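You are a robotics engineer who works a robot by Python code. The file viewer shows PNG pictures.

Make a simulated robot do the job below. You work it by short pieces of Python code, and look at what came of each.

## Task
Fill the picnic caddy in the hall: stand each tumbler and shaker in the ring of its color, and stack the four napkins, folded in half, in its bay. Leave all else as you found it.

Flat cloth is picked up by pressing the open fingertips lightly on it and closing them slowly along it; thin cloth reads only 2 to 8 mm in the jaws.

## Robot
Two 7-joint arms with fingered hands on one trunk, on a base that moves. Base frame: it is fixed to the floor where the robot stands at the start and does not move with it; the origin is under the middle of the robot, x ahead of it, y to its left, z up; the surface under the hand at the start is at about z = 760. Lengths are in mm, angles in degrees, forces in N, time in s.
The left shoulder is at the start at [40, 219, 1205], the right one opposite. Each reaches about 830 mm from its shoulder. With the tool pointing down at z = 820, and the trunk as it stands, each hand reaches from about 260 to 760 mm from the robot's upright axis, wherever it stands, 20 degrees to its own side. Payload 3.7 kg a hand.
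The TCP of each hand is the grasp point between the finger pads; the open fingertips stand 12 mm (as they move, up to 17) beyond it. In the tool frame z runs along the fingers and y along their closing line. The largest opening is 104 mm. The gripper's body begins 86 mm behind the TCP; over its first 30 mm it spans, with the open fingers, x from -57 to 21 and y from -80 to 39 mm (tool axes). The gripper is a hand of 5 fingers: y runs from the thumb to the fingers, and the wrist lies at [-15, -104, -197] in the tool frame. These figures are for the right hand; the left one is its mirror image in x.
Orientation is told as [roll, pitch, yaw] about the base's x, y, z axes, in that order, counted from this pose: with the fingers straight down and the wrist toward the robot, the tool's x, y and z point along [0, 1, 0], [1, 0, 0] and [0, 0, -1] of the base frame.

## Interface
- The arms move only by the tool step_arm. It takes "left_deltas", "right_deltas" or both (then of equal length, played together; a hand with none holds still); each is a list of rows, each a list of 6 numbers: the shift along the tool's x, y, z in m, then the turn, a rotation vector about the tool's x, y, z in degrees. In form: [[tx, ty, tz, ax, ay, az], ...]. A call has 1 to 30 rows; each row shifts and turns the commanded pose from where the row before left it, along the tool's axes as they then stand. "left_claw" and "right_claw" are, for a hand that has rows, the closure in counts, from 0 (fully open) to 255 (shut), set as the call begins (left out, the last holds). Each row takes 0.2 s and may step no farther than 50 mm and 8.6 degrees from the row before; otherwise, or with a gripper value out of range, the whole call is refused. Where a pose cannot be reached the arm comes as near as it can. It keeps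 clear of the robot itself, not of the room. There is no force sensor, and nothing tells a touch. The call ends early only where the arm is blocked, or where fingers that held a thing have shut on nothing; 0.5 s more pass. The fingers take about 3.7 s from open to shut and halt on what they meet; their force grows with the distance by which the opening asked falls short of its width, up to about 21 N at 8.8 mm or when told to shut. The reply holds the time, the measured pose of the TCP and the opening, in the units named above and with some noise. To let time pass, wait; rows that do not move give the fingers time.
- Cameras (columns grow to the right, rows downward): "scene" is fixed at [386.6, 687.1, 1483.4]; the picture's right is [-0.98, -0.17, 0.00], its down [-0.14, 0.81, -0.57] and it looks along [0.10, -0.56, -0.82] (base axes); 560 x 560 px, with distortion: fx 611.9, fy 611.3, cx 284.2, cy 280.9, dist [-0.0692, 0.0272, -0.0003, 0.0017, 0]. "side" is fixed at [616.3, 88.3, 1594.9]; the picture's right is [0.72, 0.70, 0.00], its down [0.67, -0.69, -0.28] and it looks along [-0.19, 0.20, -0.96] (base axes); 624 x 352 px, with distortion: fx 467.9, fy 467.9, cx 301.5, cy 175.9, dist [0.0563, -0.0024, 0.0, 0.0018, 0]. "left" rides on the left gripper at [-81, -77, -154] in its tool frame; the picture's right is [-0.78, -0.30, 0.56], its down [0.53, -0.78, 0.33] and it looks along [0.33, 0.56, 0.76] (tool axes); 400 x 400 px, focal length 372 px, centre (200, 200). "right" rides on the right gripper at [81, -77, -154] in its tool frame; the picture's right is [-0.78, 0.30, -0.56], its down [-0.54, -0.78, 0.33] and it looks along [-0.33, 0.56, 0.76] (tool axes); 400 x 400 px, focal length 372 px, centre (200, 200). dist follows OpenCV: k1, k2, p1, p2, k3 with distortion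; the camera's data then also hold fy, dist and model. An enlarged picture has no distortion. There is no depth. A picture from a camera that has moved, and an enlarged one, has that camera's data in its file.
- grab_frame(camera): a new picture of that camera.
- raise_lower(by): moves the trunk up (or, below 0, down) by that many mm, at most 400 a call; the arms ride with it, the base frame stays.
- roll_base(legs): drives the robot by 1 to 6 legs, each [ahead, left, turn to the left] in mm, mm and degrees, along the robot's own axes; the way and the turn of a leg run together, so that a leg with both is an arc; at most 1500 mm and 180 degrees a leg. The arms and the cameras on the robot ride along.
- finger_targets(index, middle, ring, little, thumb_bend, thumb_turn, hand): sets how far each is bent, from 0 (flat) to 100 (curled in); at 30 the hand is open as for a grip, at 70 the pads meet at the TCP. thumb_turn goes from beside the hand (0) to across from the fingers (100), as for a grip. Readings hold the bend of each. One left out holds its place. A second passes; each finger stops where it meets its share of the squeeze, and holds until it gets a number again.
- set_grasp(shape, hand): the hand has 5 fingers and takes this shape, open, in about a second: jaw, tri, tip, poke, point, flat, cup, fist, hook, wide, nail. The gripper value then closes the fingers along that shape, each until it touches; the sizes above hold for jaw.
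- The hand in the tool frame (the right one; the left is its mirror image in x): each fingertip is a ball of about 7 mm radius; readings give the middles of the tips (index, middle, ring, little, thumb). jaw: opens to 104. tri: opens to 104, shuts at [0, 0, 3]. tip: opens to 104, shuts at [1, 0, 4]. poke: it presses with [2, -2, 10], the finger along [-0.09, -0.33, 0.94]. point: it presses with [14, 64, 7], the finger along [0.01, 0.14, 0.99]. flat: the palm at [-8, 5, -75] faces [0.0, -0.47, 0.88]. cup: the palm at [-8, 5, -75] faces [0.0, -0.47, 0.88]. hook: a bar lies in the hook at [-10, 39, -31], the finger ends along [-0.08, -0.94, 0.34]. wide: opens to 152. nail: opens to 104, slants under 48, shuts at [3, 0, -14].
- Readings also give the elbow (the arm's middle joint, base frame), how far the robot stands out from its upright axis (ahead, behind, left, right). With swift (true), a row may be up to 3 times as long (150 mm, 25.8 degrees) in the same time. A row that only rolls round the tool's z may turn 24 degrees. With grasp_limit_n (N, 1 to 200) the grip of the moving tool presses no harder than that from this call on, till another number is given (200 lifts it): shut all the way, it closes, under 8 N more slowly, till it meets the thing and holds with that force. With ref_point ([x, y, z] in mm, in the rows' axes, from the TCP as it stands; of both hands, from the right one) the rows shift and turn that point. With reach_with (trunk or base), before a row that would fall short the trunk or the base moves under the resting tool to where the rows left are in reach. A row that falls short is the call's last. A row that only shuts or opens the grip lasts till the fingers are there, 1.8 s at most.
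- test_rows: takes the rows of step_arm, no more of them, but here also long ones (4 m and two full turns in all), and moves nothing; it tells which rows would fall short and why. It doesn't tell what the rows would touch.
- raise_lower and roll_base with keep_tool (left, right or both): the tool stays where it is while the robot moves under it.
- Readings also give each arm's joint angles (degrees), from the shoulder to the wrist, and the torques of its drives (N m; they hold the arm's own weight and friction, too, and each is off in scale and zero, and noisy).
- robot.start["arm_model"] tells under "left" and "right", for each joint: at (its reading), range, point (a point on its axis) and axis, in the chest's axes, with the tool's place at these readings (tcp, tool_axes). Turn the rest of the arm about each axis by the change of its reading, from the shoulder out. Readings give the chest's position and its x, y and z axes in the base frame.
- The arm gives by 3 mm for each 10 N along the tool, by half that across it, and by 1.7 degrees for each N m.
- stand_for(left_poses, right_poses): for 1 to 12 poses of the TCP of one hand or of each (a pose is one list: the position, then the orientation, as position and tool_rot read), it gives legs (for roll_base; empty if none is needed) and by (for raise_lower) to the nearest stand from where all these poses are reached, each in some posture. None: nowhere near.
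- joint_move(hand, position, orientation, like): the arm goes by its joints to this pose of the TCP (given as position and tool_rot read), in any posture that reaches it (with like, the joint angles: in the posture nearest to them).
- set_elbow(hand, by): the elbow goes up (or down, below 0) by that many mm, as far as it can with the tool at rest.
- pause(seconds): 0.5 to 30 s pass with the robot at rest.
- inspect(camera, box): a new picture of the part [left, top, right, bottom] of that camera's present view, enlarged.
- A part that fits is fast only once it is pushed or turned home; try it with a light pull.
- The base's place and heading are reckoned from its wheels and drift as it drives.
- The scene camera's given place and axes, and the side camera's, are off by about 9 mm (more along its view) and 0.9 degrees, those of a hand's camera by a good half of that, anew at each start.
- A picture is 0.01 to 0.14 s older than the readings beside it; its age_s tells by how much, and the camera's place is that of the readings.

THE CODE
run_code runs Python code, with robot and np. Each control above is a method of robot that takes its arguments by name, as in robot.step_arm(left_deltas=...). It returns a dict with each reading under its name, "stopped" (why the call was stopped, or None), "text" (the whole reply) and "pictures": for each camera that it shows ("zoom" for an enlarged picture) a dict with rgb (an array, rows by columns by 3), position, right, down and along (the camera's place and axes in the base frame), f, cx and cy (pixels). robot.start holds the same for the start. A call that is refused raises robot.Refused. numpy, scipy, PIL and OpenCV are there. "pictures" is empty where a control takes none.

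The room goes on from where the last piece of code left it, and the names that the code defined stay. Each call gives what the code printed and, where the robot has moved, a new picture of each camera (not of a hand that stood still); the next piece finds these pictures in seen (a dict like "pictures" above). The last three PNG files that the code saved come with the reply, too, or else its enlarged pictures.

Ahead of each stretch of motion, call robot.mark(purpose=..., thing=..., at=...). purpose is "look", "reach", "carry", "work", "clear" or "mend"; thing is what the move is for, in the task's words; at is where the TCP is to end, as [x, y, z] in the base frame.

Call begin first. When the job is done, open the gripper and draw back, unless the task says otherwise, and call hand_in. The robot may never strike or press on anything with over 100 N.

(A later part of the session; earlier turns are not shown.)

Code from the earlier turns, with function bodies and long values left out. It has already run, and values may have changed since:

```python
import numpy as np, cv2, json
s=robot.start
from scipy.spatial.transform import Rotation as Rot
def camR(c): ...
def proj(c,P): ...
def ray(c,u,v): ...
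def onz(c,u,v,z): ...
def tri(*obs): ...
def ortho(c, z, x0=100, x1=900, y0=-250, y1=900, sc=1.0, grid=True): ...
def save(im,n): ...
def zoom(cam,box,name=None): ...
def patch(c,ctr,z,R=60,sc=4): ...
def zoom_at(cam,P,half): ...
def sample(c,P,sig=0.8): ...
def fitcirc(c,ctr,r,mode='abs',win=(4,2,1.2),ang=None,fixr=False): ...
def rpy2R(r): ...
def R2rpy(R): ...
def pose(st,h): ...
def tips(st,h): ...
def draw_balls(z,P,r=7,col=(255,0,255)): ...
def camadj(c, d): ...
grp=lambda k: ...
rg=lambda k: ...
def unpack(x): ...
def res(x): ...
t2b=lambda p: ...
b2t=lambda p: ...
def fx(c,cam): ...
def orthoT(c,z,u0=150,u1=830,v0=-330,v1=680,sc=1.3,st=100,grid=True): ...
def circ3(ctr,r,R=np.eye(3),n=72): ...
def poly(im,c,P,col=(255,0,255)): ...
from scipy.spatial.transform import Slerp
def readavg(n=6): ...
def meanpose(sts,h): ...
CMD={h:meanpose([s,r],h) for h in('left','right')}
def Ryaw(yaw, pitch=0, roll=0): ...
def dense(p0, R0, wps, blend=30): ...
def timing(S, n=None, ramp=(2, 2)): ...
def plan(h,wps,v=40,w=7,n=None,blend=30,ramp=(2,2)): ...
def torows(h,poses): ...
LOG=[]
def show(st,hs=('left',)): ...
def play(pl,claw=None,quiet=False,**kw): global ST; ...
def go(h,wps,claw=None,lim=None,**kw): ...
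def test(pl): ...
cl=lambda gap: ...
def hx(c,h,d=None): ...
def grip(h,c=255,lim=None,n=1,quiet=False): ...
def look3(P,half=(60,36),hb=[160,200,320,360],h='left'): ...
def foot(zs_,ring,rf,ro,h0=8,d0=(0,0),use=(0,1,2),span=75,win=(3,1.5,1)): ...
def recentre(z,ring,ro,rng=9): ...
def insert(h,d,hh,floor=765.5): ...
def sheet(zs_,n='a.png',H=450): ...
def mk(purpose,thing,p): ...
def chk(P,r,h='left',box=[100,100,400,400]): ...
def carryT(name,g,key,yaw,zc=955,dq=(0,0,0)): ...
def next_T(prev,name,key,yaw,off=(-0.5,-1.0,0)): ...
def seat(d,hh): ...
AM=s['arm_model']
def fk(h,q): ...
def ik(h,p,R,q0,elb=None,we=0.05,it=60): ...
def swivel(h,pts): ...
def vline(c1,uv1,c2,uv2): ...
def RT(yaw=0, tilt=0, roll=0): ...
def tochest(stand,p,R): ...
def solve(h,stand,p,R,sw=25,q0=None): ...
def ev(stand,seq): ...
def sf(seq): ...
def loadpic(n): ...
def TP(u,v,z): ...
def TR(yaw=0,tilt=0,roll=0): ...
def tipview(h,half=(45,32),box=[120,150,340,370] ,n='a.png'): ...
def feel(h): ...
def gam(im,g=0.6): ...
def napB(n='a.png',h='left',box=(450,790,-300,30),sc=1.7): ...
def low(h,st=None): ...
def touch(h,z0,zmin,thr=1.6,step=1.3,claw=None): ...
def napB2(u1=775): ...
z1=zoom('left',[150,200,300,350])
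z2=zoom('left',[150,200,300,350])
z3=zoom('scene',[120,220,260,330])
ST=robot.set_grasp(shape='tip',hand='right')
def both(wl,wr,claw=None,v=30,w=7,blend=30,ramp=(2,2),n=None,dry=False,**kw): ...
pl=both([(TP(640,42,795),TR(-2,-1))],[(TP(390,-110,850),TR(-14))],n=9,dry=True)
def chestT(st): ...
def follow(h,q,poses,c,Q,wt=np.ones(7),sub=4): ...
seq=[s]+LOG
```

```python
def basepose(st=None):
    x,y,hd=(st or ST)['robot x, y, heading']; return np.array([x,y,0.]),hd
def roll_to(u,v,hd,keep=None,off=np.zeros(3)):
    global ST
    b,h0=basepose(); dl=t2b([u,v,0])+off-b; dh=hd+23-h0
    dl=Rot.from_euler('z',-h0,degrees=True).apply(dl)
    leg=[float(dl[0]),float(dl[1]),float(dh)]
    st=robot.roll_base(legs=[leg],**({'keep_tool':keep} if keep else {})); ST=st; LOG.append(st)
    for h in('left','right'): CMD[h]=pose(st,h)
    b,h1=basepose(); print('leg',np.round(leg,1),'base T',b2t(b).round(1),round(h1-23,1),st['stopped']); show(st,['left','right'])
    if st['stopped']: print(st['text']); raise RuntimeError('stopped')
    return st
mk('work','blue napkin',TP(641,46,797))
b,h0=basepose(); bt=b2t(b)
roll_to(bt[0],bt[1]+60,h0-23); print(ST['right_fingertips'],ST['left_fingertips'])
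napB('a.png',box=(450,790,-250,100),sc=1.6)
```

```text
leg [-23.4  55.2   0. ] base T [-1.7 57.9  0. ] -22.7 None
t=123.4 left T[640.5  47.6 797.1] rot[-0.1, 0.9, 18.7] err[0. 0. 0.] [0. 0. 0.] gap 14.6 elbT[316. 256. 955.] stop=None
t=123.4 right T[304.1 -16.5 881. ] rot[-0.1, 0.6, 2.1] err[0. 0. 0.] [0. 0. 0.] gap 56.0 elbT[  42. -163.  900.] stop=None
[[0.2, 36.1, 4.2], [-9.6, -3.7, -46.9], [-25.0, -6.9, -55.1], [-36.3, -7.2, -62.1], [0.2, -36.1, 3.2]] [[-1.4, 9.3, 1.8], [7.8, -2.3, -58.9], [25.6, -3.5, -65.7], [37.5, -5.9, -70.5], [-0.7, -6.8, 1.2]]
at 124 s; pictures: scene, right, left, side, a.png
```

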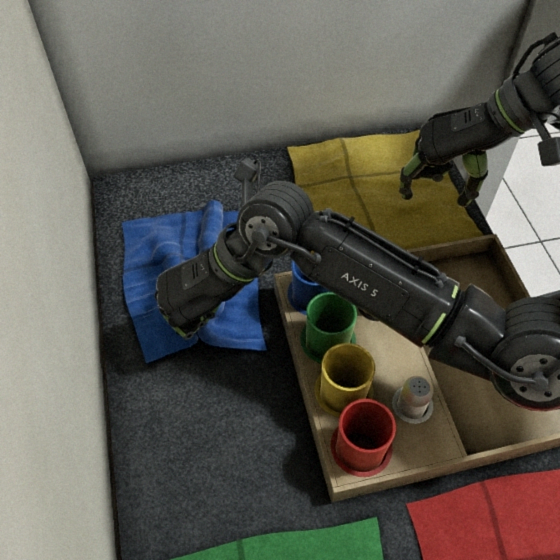

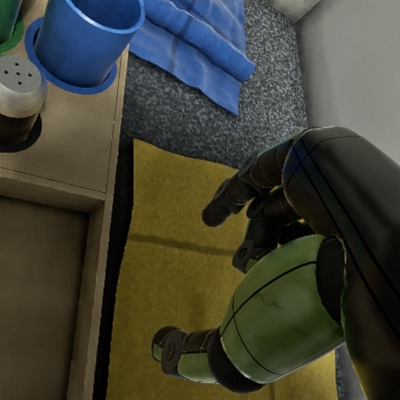

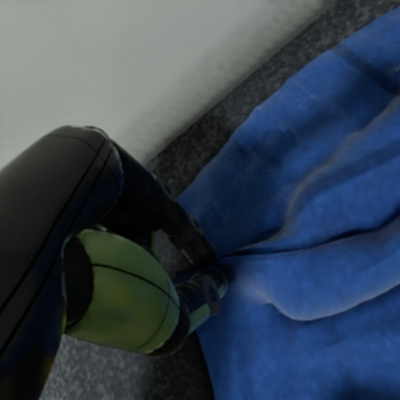

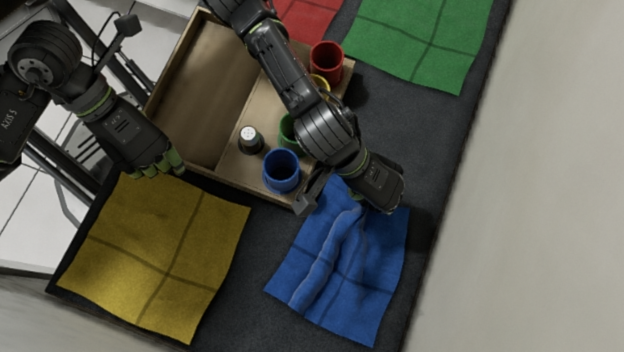

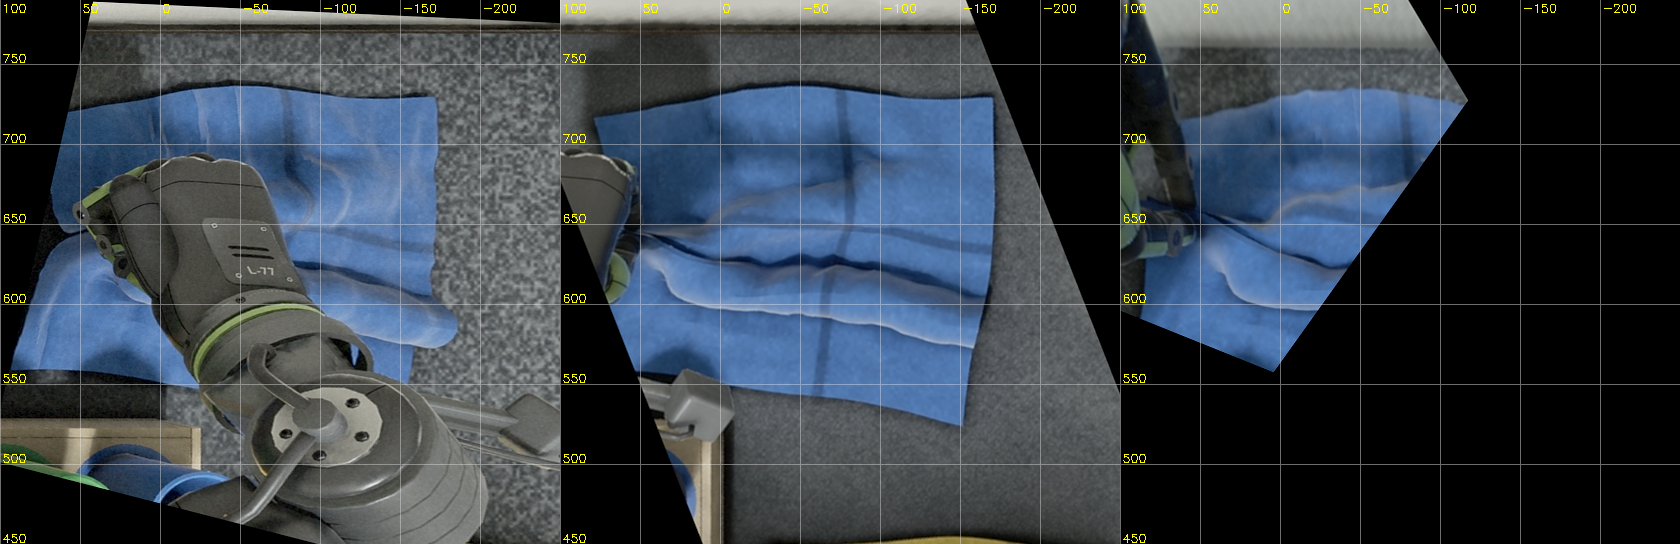

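```python
mk('reach','blue napkin',TP(590,-140,790))
roll_to(25,140,-14,keep='both')
zs_=tipview('left',(70,50),[100,130,360,390])
c,Q=chestT(ST)
pl=plan('right',[(TP(440,-120,865),TR(-8),70),(TP(588,-137,800),TR(-5,5))],v=30)
for q,e,m in follow('right',ST['right_joint angles'],pl,c,Q): print(b2t(e).round(),m.min().round(),m.argmin()+1)
print(test({'right':pl}))
```

```text
leg [-7.  86.1  8.7] base T [ 22.2 145.4   0. ] -14.1 None
t=126.2 left T[640.7  47.2 797.8] rot[-0.1, 1.0, 18.9] err[0. 0. 0.] [0. 0. 0.] gap 14.6 elbT[323. 268. 980.] stop=None
t=126.2 right T[303.8 -17.2 880.5] rot[0.0, 0.8, 2.5] err[0. 0. 0.] [0. 0. 0.] gap 56.0 elbT[  38. -157.  899.] stop=None
[  42. -163.  899.] 5.0 6
[  48. -174.  903.] 7.0 4
[  56. -188.  909.] 11.0 4
[  65. -200.  915.] 15.0 4
[  75. -210.  922.] 19.0 4
[  86. -218.  928.] 25.0 4
[  98. -221.  933.] 30.0 6
[ 111. -219.  937.] 35.0 6
[ 125. -214.  941.] 40.0 6
[ 141. -207.  945.] 41.0 2
[ 158. -200.  951.] 39.0 2
[ 172. -194.  957.] 37.0 2
[ 178. -191.  960.] 37.0 2
every row is in reach
right fingertips at the last pose, as now bent (base frame): [[628.0, 115.0, 801.0], [589.0, 93.0, 848.0], [590.0, 76.0, 856.0], [592.0, 65.0, 863.0], [559.0, 92.0, 795.0]]
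at 126 s; pictures: scene, side, a.png
```

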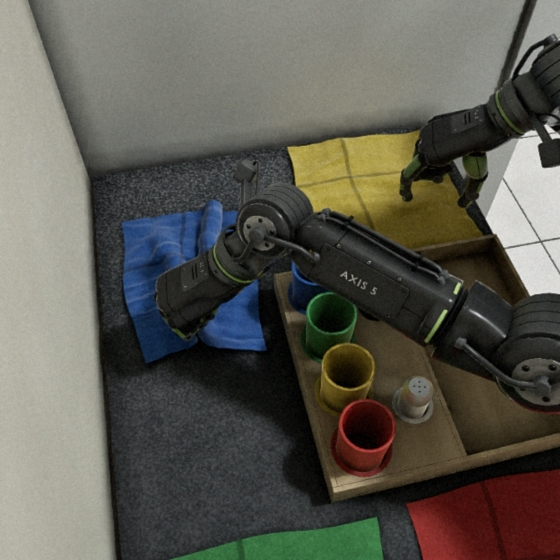

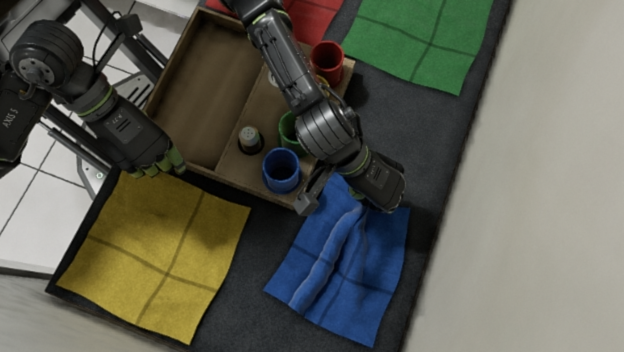

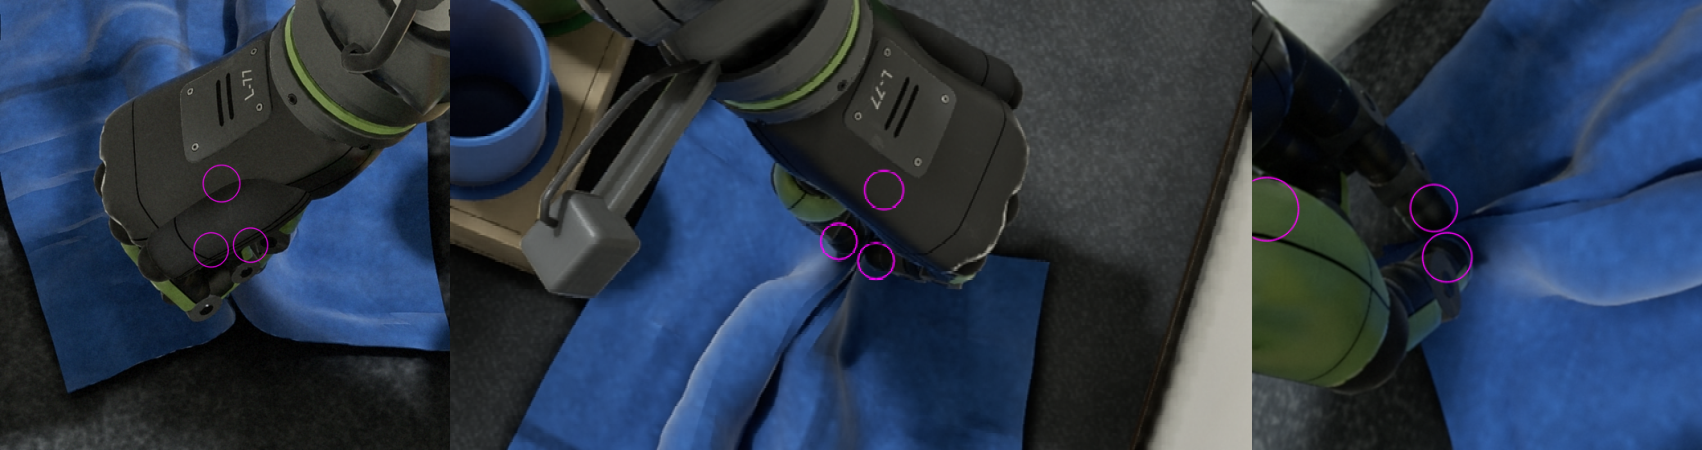

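```python
def camT(h,p,R): return b2t(p+R@np.array([81 if h=='right' else -81,-77,-154]))
for wps in ([(TP(585,-137,800),TR(-2,5))],[(TP(470,-45,890),TR(-15),60),(TP(585,-137,830),TR(-2,5),20),(TP(585,-137,800),None)],[(TP(480,-60,885),TR(-20),60),(TP(585,-137,830),TR(-6,5),20),(TP(585,-137,800),None)]):
    pl=plan('right',wps,v=30); o=follow('right',ST['right_joint angles'],pl,c,Q)
    print([int(b2t(e)[1]) for q,e,m in o],[int(m.min()) for q,e,m in o],[int(np.linalg.norm(camT('right',*x)-camT('left',TP(641,55,795),TR(-12)))) for x in pl],test({'right':pl}).split('\n')[0])
print(swivel('right',fk('right',ST['right_joint angles'])[2]),ST['right_joint angles'])
za=fx(zoom('scene',[105,170,300,365]),'scene'); zc=fx(zoom('side',[240,180,440,352]),'side')
save(np.hstack([gam(orthoT(z,761,490,760,-210,110,2.5,25),.7) for z in (za,zc)]),'a.png')
```

```text
[-161, -169, -177, -185, -191, -196, -201, -204, -206, -206, -206, -204, -203] [5, 8, 12, 17, 22, 27, 32, 37, 41, 41, 40, 39, 39] [305, 286, 262, 237, 213, 188, 165, 141, 119, 98, 80, 70, 67] every row is in reach
[-158, -158, -158, -158, -158, -160, -164, -172, -181, -188, -194, -199, -196, -194] [4, 5, 7, 9, 12, 15, 20, 25, 32, 36, 37, 38, 37, 37] [305, 286, 261, 237, 214, 189, 165, 142, 120, 100, 83, 74, 68, 67] every row is in reach
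[-158, -158, -158, -158, -158, -158, -159, -166, -174, -182, -189, -194, -191, -189] [3, 5, 7, 9, 11, 14, 17, 23, 29, 35, 36, 37, 36, 36] [305, 284, 258, 233, 207, 183, 157, 135, 113, 93, 76, 66, 59, 59] every row is in reach
17.716936395633432 [6.8, 15.1, -46.6, 140.0, -15.2, -111.4, 47.5]
at 126 s; pictures: scene, side, a.png
```

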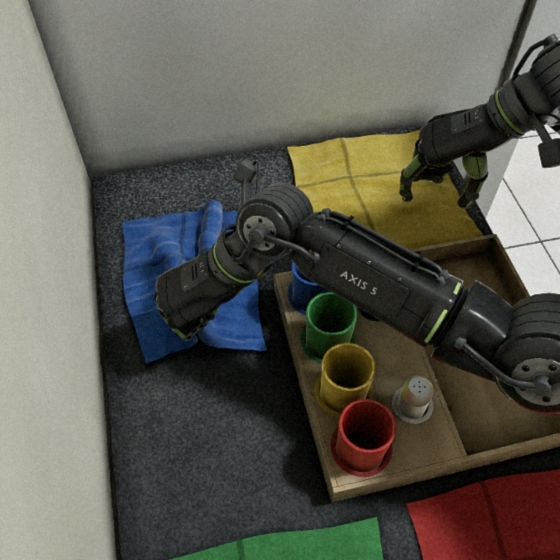

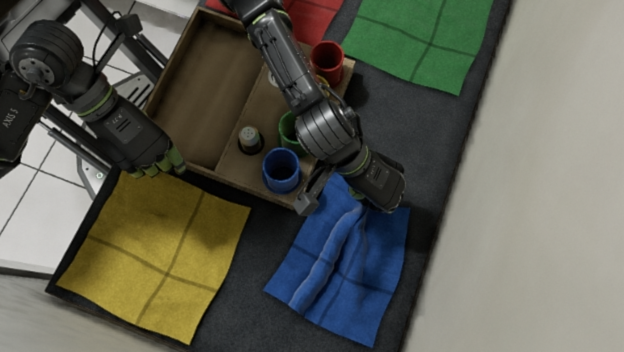

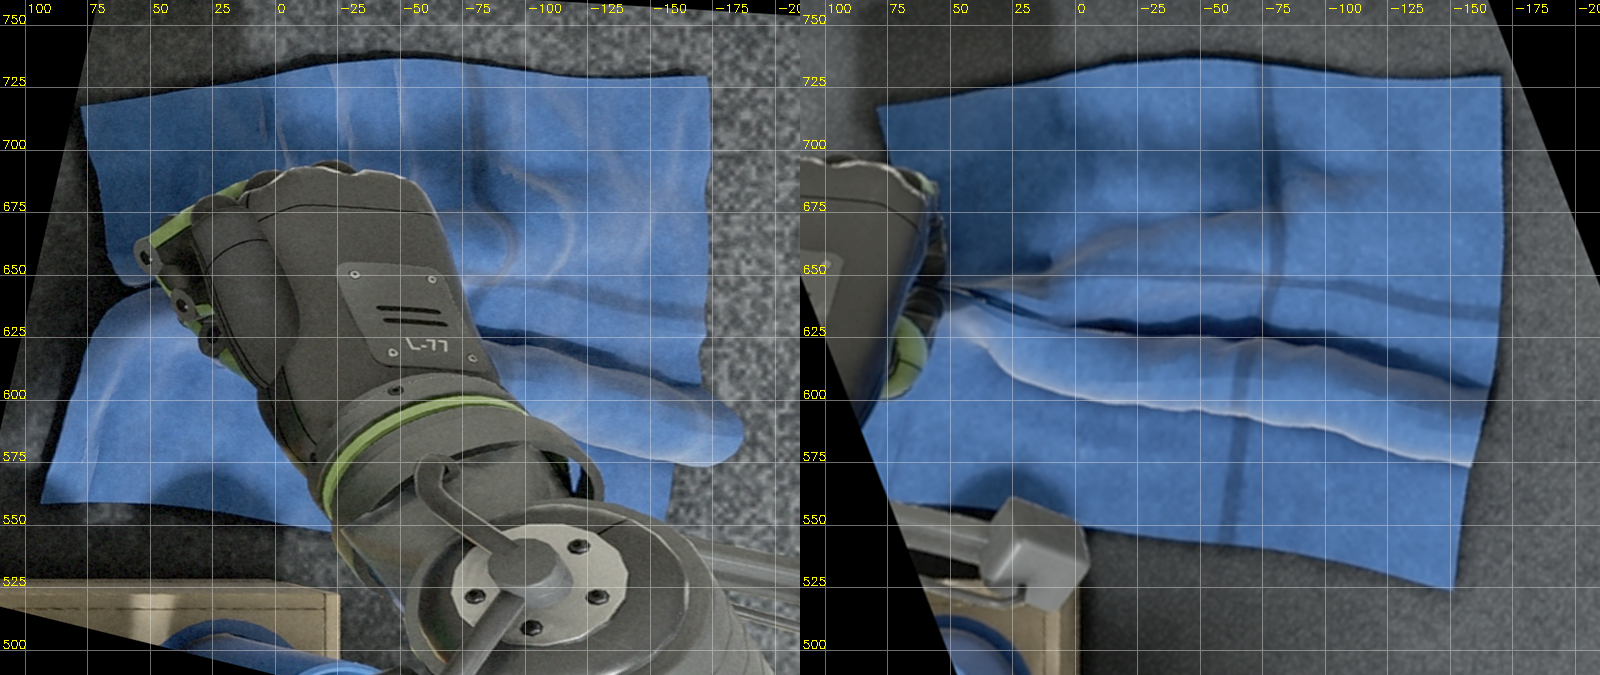

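```python
wps=[(TP(460,-45,885),TR(-17,0),60),(TP(514,-130,835),TR(-10,-7),30),(TP(514,-133,778),None)]
pl=plan('right',wps,v=26); o=follow('right',ST['right_joint angles'],pl+[(TP(472,-129,772),TR(-10,-7))],c,Q)
print([int(b2t(e)[1]) for q,e,m in o],[int(m.min()) for q,e,m in o],test({'right':pl}).split('\n')[0])
mk('mend','blue napkin',TP(514,-133,774))
k=9
play({'right':pl[:k]},{'right':cl(58)}); print(b2t(o[k-1][1]).round()); rest=pl[k:]
```

```text
[-158, -158, -158, -158, -158, -159, -164, -171, -180, -188, -194, -193, -191, -190, -198] [3, 5, 7, 9, 11, 14, 17, 20, 24, 27, 30, 35, 37, 37, 38] every row is in reach
t=129.2 right T[487.2 -88.4 860.1] rot[-0.1, 3.7, 9.7] err[-0.9  0.8  1.1] [-0.   0.1  0.1] gap 56.0 elbT[ 148. -190.  944.] stop=None
[ 149. -181.  938.]
at 129 s; pictures: scene, right, side
```

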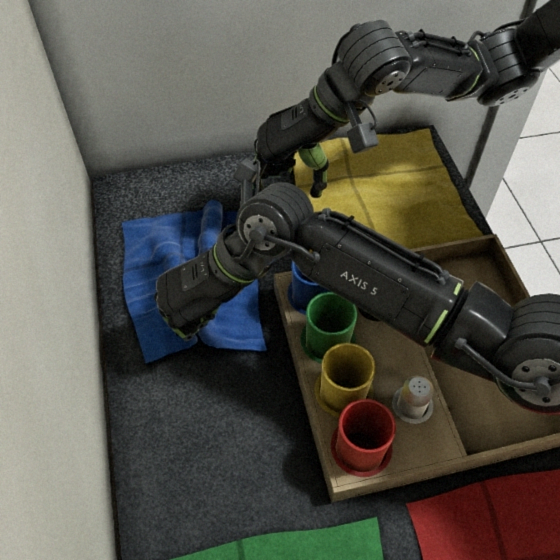

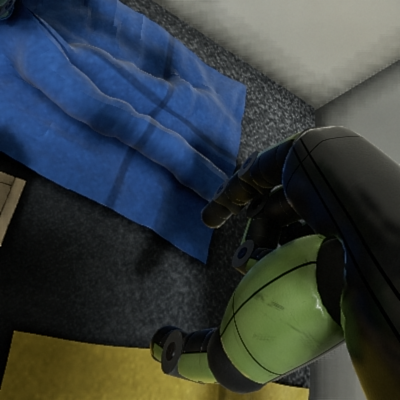

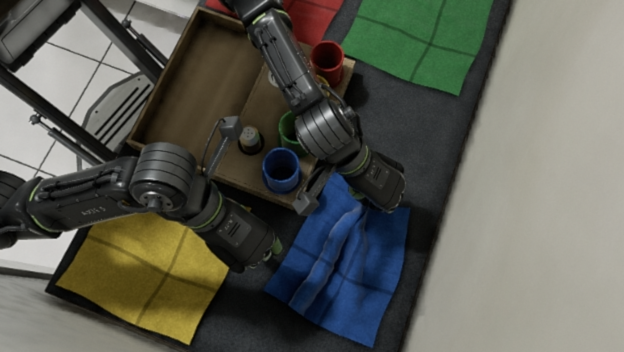

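```python
go('right',[(TP(514,-130,835),TR(-10,-7),25),(TP(514,-133,780),None)],v=24,claw=cl(58)); feel('right'); print(low('right'))
touch('right',777,768,thr=1.9,step=1.5,claw=cl(58)); show(ST,['right'])
def napR(h='right',box=(460,760,-210,-20),sc=2.6,n='a.png',zb=[105,170,320,365],zs=[220,180,440,352]):
    za=fx(zoom('scene',zb),'scene'); zc=fx(zoom('side',zs),'side'); zl=hx(zoom(h,[0,50,400,400] if h=='right' else [0,50,400,400]),h)
    ims=[]
    for z in (za,zc,zl):
        im=gam(orthoT(z,761,*box,sc,25),.65)
        for t in b2t(tips(ST,h)[[0,4]]): cv2.drawMarker(im,(int((box[3]-t[1])*sc),int((box[1]-t[0])*sc)),(255,0,255),0,12,1)
        ims.append(im)
    save(np.hstack(ims),n)
napR()
```

```text
t=131.0 right T[ 513.5 -132.4  780.6] rot[0.0, 7.0, 13.0] err[-0.5  0.6  0.6] [-0. -0. -0.] gap 56.0 elbT[ 147. -197.  947.] stop=None
right cmd z 780.0 ez 0.6 [16.9, -0.17, 3.98, 4.74, -0.35, 0.63, 0.13] [[0.2, 36.1, 4.2], [-9.6, -3.7, -46.9], [0.2, -36.1, 3.2]] [0.0, 7.0, 13.0] 56.0
bottoms idx 765.0 thumb 774.8
z 777.0 ez 1.1 bottoms idx 762.6 thumb 772.3 [16.8, -0.3, 3.89, 4.22, -0.34, 0.64, 0.13] 56.0
z 775.5 ez 1.1 bottoms idx 761.1 thumb 770.8 [17.08, 0.57, 4.31, 4.36, -0.24, 0.66, 0.0] 56.0
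z 774.0 ez 1.4 bottoms idx 759.9 thumb 769.6 [17.05, -0.24, 3.98, 4.33, -0.35, 0.66, 0.13] 56.0
z 772.5 ez 1.0 bottoms idx 758.0 thumb 767.7 [16.79, 0.39, 4.15, 4.34, -0.27, 0.66, 0.05] 56.0
z 771.0 ez 1.1 bottoms idx 756.6 thumb 766.3 [16.9, -0.28, 4.04, 4.39, -0.29, 0.66, 0.06] 56.0
z 769.5 ez 2.1 bottoms idx 756.2 thumb 765.7 [15.53, 0.74, 4.13, 4.05, -0.22, 0.48, -0.01] 56.0
t=134.1 right T[ 513.2 -132.2  771.6] rot[0.1, 6.8, 12.9] err[-0.8  0.8  2.1] [ 0.1 -0.2 -0.1] gap 56.0 elbT[ 145. -196.  945.] stop=None
at 134 s; pictures: scene, right, side, a.png
```

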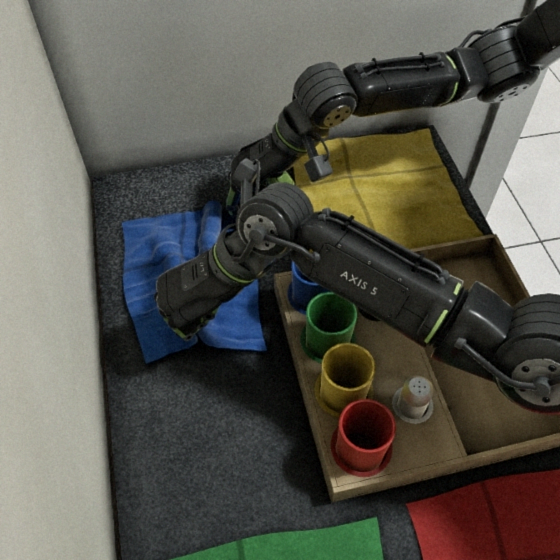

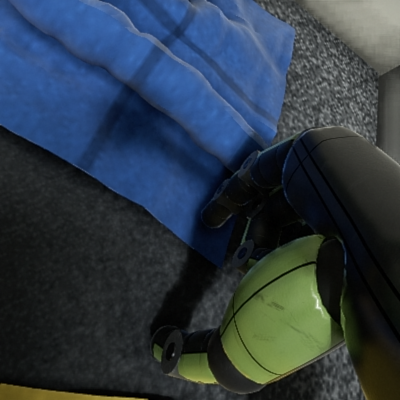

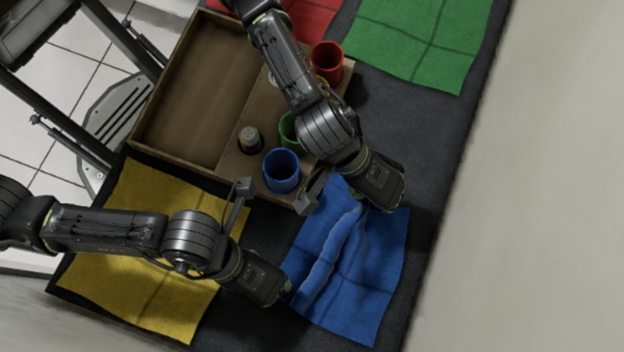

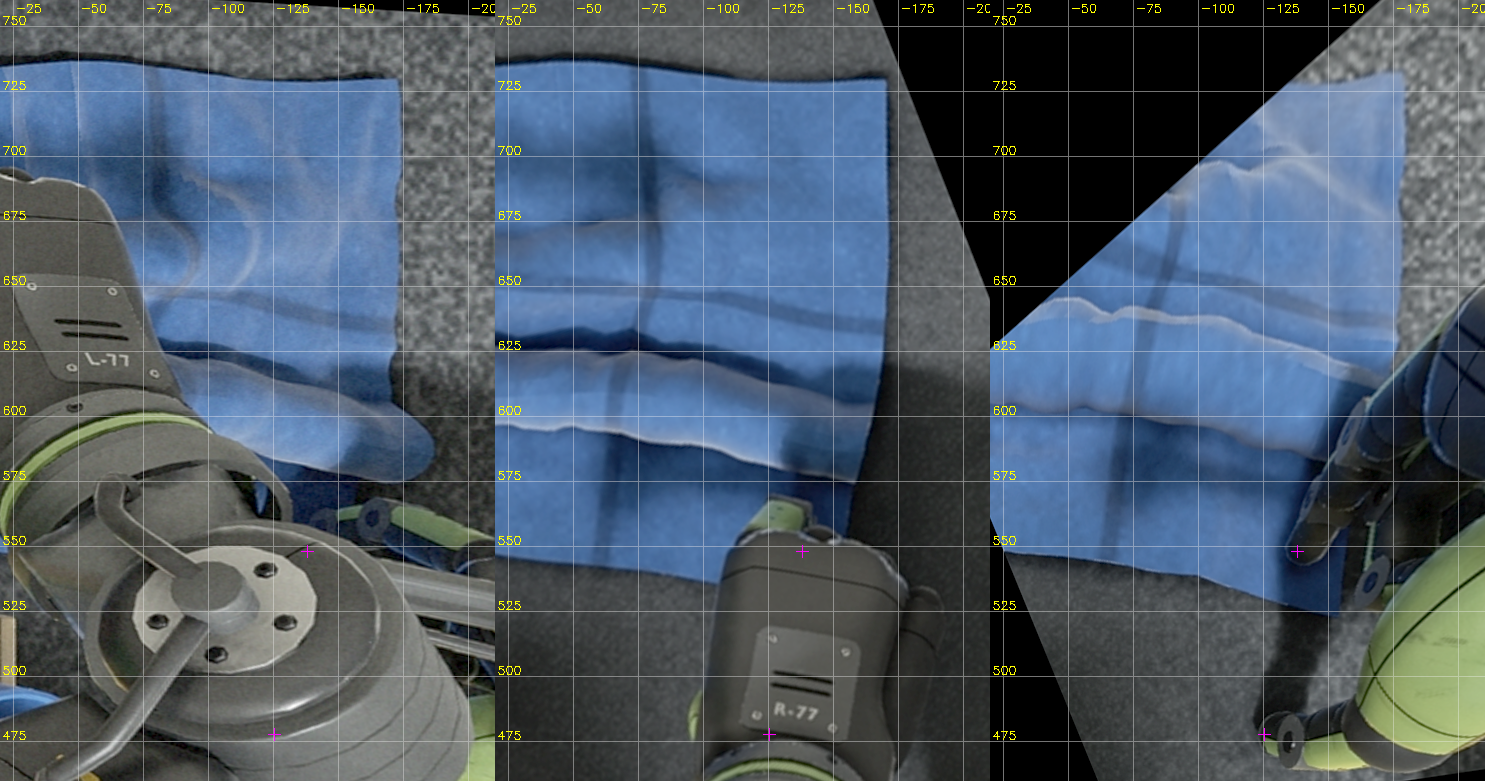

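```python
go('right',[(TP(471.5,-130,769),None)],v=5,ramp=(1,1),claw=cl(58)); feel('right'); print(low('right'))
napR()
```

```text
t=136.3 right T[ 472.2 -129.4  771.9] rot[0.1, 6.4, 13.0] err[0.7 0.6 2.9] [ 0.2 -0.6 -0. ] gap 59.2 elbT[ 108. -207.  933.] stop=None
right cmd z 769.0 ez 2.9 [10.83, 1.51, 3.03, 3.01, 0.1, -0.5, -0.05] [[0.3, 37.5, 3.7], [-9.6, -3.7, -46.9], [0.2, -36.1, 3.2]] [0.1, 6.4, 13.0] 59.2
bottoms idx 757.0 thumb 765.7
at 136 s; pictures: scene, right, side, a.png
```

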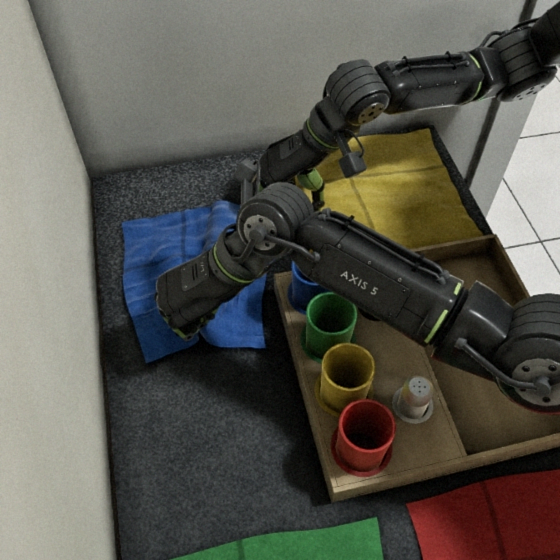

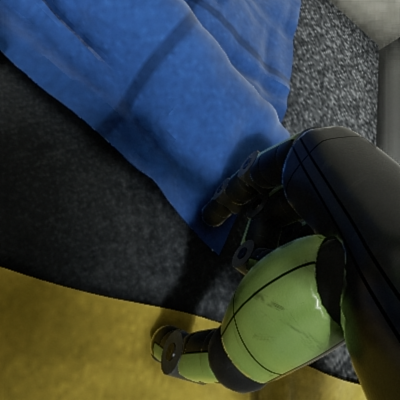

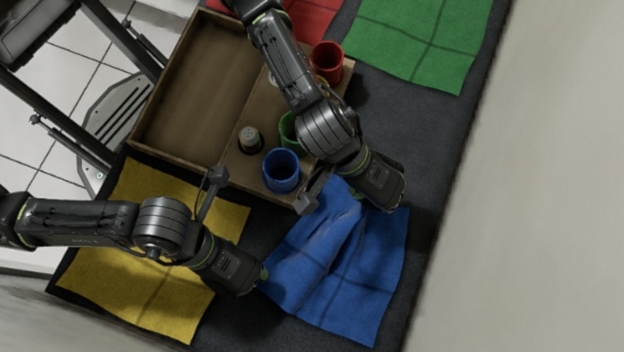

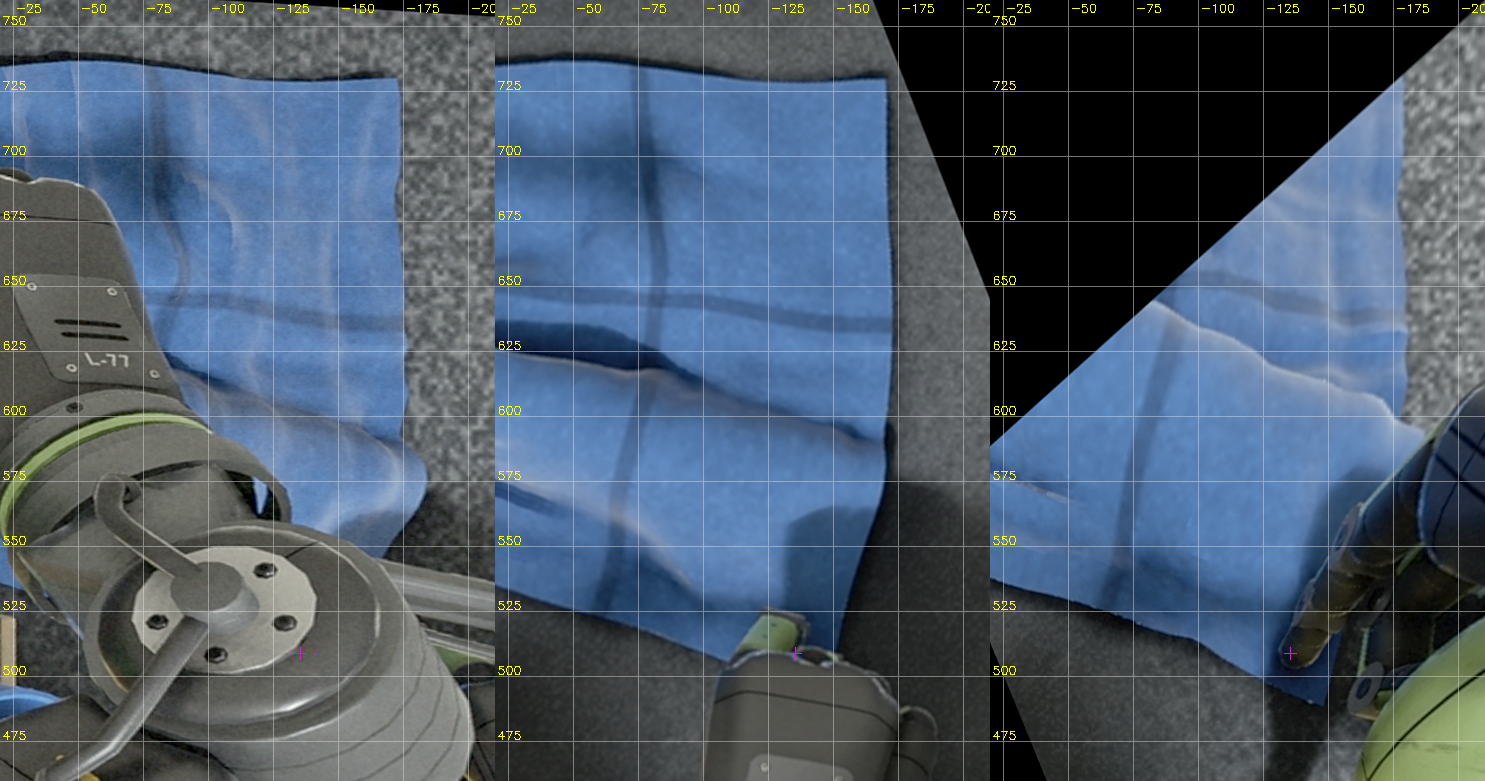

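```python
mk('reach','blue napkin',TP(605,-155,768))
p=CMD['right'][0]
pl=both([(TP(641,48,797),TR(-11,0))],[(p+[0,0,35],None,15),(TP(603,-155,803),TR(-3,-1),15),(TP(605,-155,771),None)],v=22,ramp=(2,3),dry=True)
o=follow('right',ST['right_joint angles'],pl['right'],c,Q); print([int(b2t(e)[1]) for q,e,m in o],test(pl).split('\n')[0])
play(pl,{'left':255,'right':cl(58)}); feel('right')
touch('right',767,762,thr=2.3,step=1.5,claw=cl(58))
napR()
```

```text
[-208, -211, -211, -209, -206, -202, -198, -194, -188, -185, -183] every row is in reach
t=139.6 left T[640.3  49.8 796.5] rot[-0.1, -0.1, 12.3] err[-0.7  1.8 -0.5] [-0.1 -0.1  0.3] gap 14.6 elbT[327. 290. 978.] stop=None
t=139.6 right T[ 604.3 -154.   771.6] rot[0.0, 1.1, 19.8] err[-0.7  1.   0.6] [-0.   0.1 -0.2] gap 57.0 elbT[ 208. -184.  984.] stop=None
right cmd z 771.0 ez 0.6 [21.22, -0.31, 3.75, 4.73, -0.06, 0.69, 0.07] [[0.0, 36.0, 4.2], [-9.6, -3.7, -46.9], [0.2, -36.1, 3.2]] [0.0, 1.1, 19.8] 57.0
z 767.0 ez 1.4 bottoms idx 756.5 thumb 758.9 [20.92, -0.79, 3.29, 4.35, -0.04, 0.73, 0.14] 56.9
z 765.5 ez 2.7 bottoms idx 756.4 thumb 758.6 [19.91, -0.52, 3.53, 3.92, 0.03, 0.63, -0.01] 56.6
at 141 s; pictures: scene, right, left, side, a.png
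```

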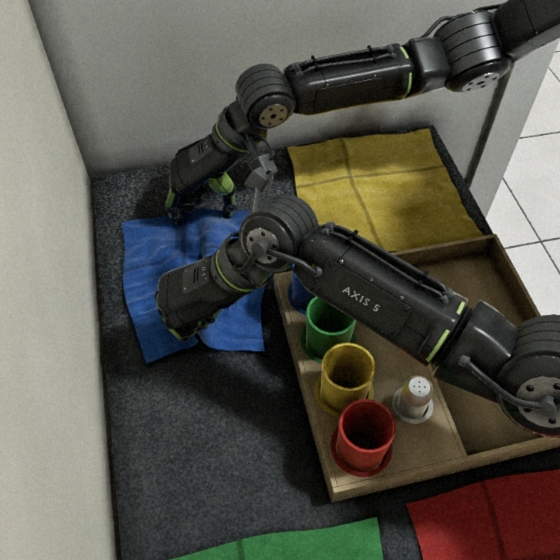

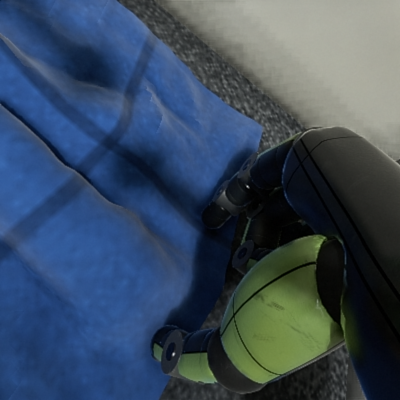

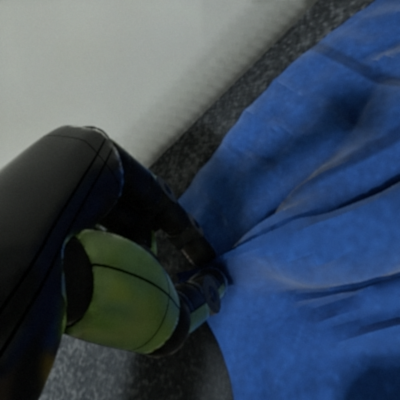

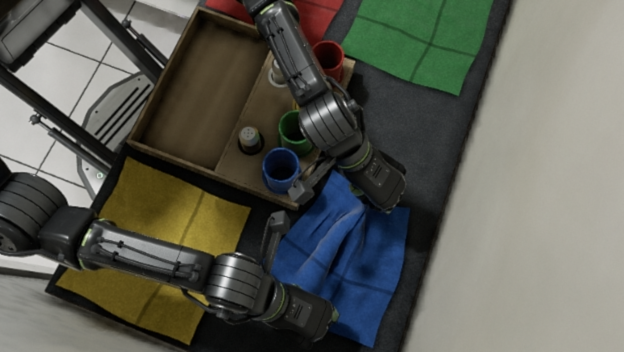

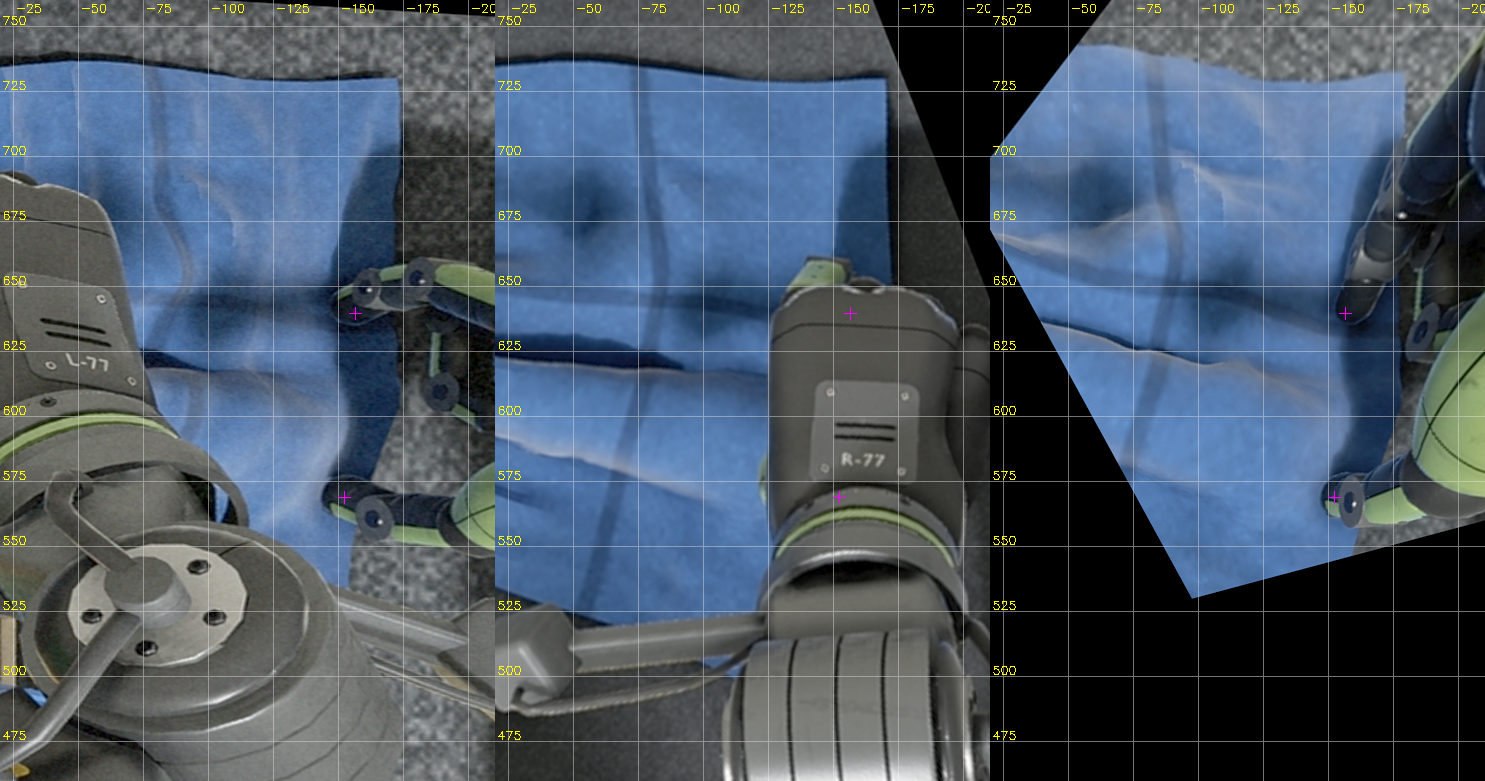

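```python
mk('work','blue napkin',TP(605,-155,768))
go('right',[(TP(605,-155,765.2),TR(-3,-0.3))],ramp=(0,0),claw=cl(58)); feel('right'); print(low('right'))
grip('right',cl(32),7); feel('right'); print(low('right'))
napR()
```

```text
t=141.3 right T[ 604.4 -154.7  767.8] rot[0.0, 0.4, 19.8] err[-0.6  0.3  2.6] [-0.   0.1 -0.2] gap 56.9 elbT[ 206. -183.  982.] stop=None
right cmd z 765.2 ez 2.6 [19.17, -0.59, 3.03, 3.38, 0.02, 0.36, -0.03] [[0.2, 35.8, 3.9], [-9.6, -3.7, -46.9], [-0.4, -35.3, 3.2]] [0.0, 0.4, 19.8] 56.9
bottoms idx 756.7 thumb 757.8
t=142.4 right T[ 604.  -154.4  767.3] rot[0.0, 0.6, 19.8] err[-1.   0.6  2.1] [-0.1  0.3 -0.2] gap 32.8 elbT[ 206. -182.  982.] stop=None
right cmd z 765.2 ez 2.1 [19.84, -0.49, 3.28, 4.39, -0.15, 0.77, 0.13] [[1.3, 15.5, 1.9], [-9.2, -4.3, -52.2], [0.8, -20.5, 1.9]] [0.0, 0.6, 19.8] 32.8
bottoms idx 758.2 thumb 758.6
at 143 s; pictures: scene, right, side, a.png
```

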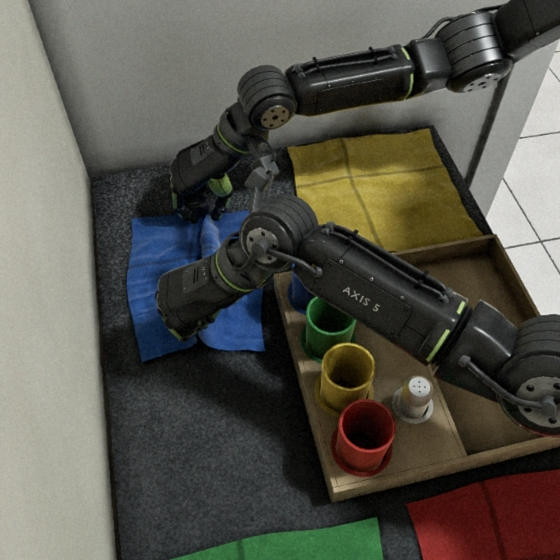

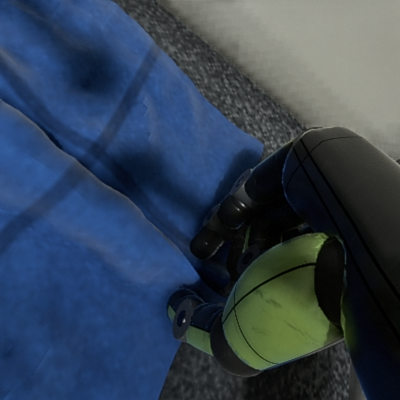

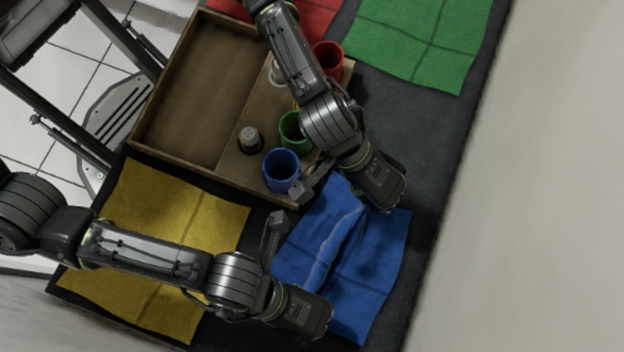

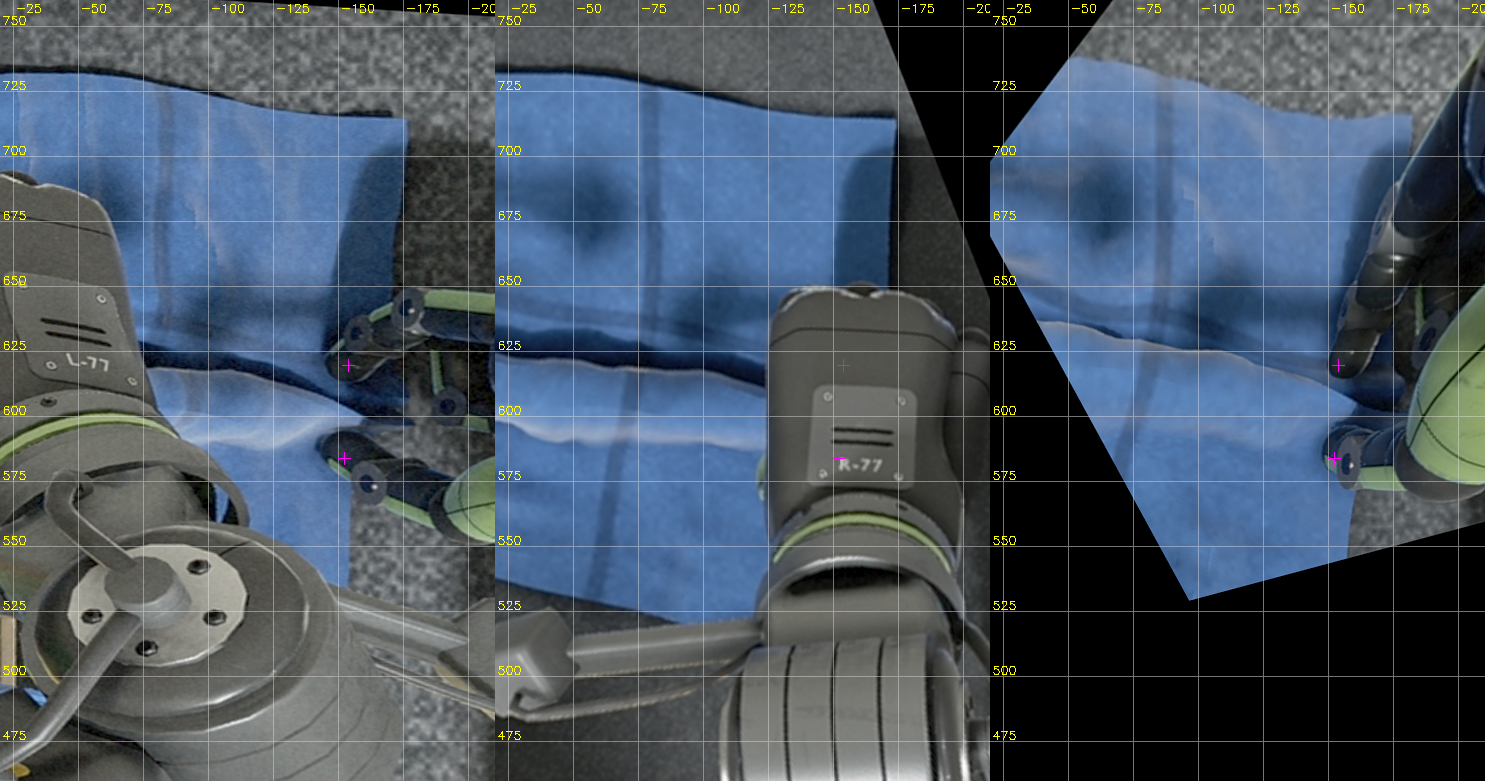

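```python
grip('right',255,7,n=1); feel('right')
play({'right':[CMD['right']]*3},{'right':255}); feel('right')
mk('work','blue napkin',TP(622,-50,915))
pl=both([(TP(636,52,815),TR(-10,0),15),(TP(622,60,915),TR(-6,8))],[(TP(606,-153,800),TR(-3,0),15),(TP(622,-150,915),TR(4,8))],v=16,ramp=(3,2),dry=True)
o=follow('right',ST['right_joint angles'],pl['right'],c,Q); print([int(b2t(e)[1]) for q,e,m in o],test(pl).split('\n')[0])
play(pl,{'left':255,'right':255}); feel('left'); feel('right')
def hang(P,n='a.png',half=(110,85)):
    zs=[zoom_at('scene',P,half[0]),zoom_at('side',P,half[1])]
    sheet([{'rgb':gam(z['rgb'],.7)} for z in zs],n,620); return zs
zs_=hang(TP(622,-45,850))
```

```text
t=143.3 right T[ 604.  -153.9  767.1] rot[-0.1, 0.6, 19.8] err[-1.   1.1  1.9] [-0.2  0.2 -0.2] gap 20.0 elbT[ 206. -182.  982.] stop=None
right cmd z 765.2 ez 1.9 [20.15, 0.03, 3.38, 4.14, -0.08, 0.8, 0.05] [[2.8, 9.1, 2.1], [-8.6, -2.7, -57.6], [1.2, -12.7, 0.8]] [-0.1, 0.6, 19.8] 20.0
t=144.4 right T[ 604.2 -154.   767.8] rot[0.0, 0.5, 19.8] err[-0.8  1.   2.6] [-0.1  0.2 -0.2] gap 9.9 elbT[ 206. -182.  982.] stop=None
right cmd z 765.2 ez 2.6 [19.83, -0.13, 3.33, 3.66, -0.22, 0.55, 0.01] [[2.0, 6.3, 2.8], [-9.2, -1.8, -59.2], [1.1, -11.2, 1.1]] [0.0, 0.5, 19.8] 9.9
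[-184, -186, -189, -191, -196, -200, -203, -206, -210, -212, -215, -215] every row is in reach
t=147.1 left T[621.1  61.5 915.3] rot[-0.1, -8.0, 16.9] err[-0.9  1.5  0.3] [-0.1 -0.  -0.1] gap 14.6 elbT[339. 317. 985.] stop=None
t=147.1 right T[ 621.5 -149.1  916.5] rot[0.3, -8.0, 27.2] err[-0.5  0.9  1.5] [0.3 0.1 0.2] gap 9.3 elbT[ 213. -213. 1007.] stop=None
left cmd z 915.0 ez 0.3 [15.34, -2.12, 4.34, 4.25, -0.71, 0.62, -0.11] [[-1.4, 9.3, 1.8], [7.8, -2.3, -58.9], [-0.7, -6.8, 1.2]] [-0.1, -8.0, 16.9] 14.6
right cmd z 915.0 ez 1.5 [21.96, -0.2, 4.61, 4.06, -0.03, 0.84, 0.05] [[1.9, 5.8, 1.5], [-9.2, -1.8, -59.2], [0.8, -9.3, 1.5]] [0.3, -8.0, 27.2] 9.3
at 148 s; pictures: scene, right, left, side, a.png
```

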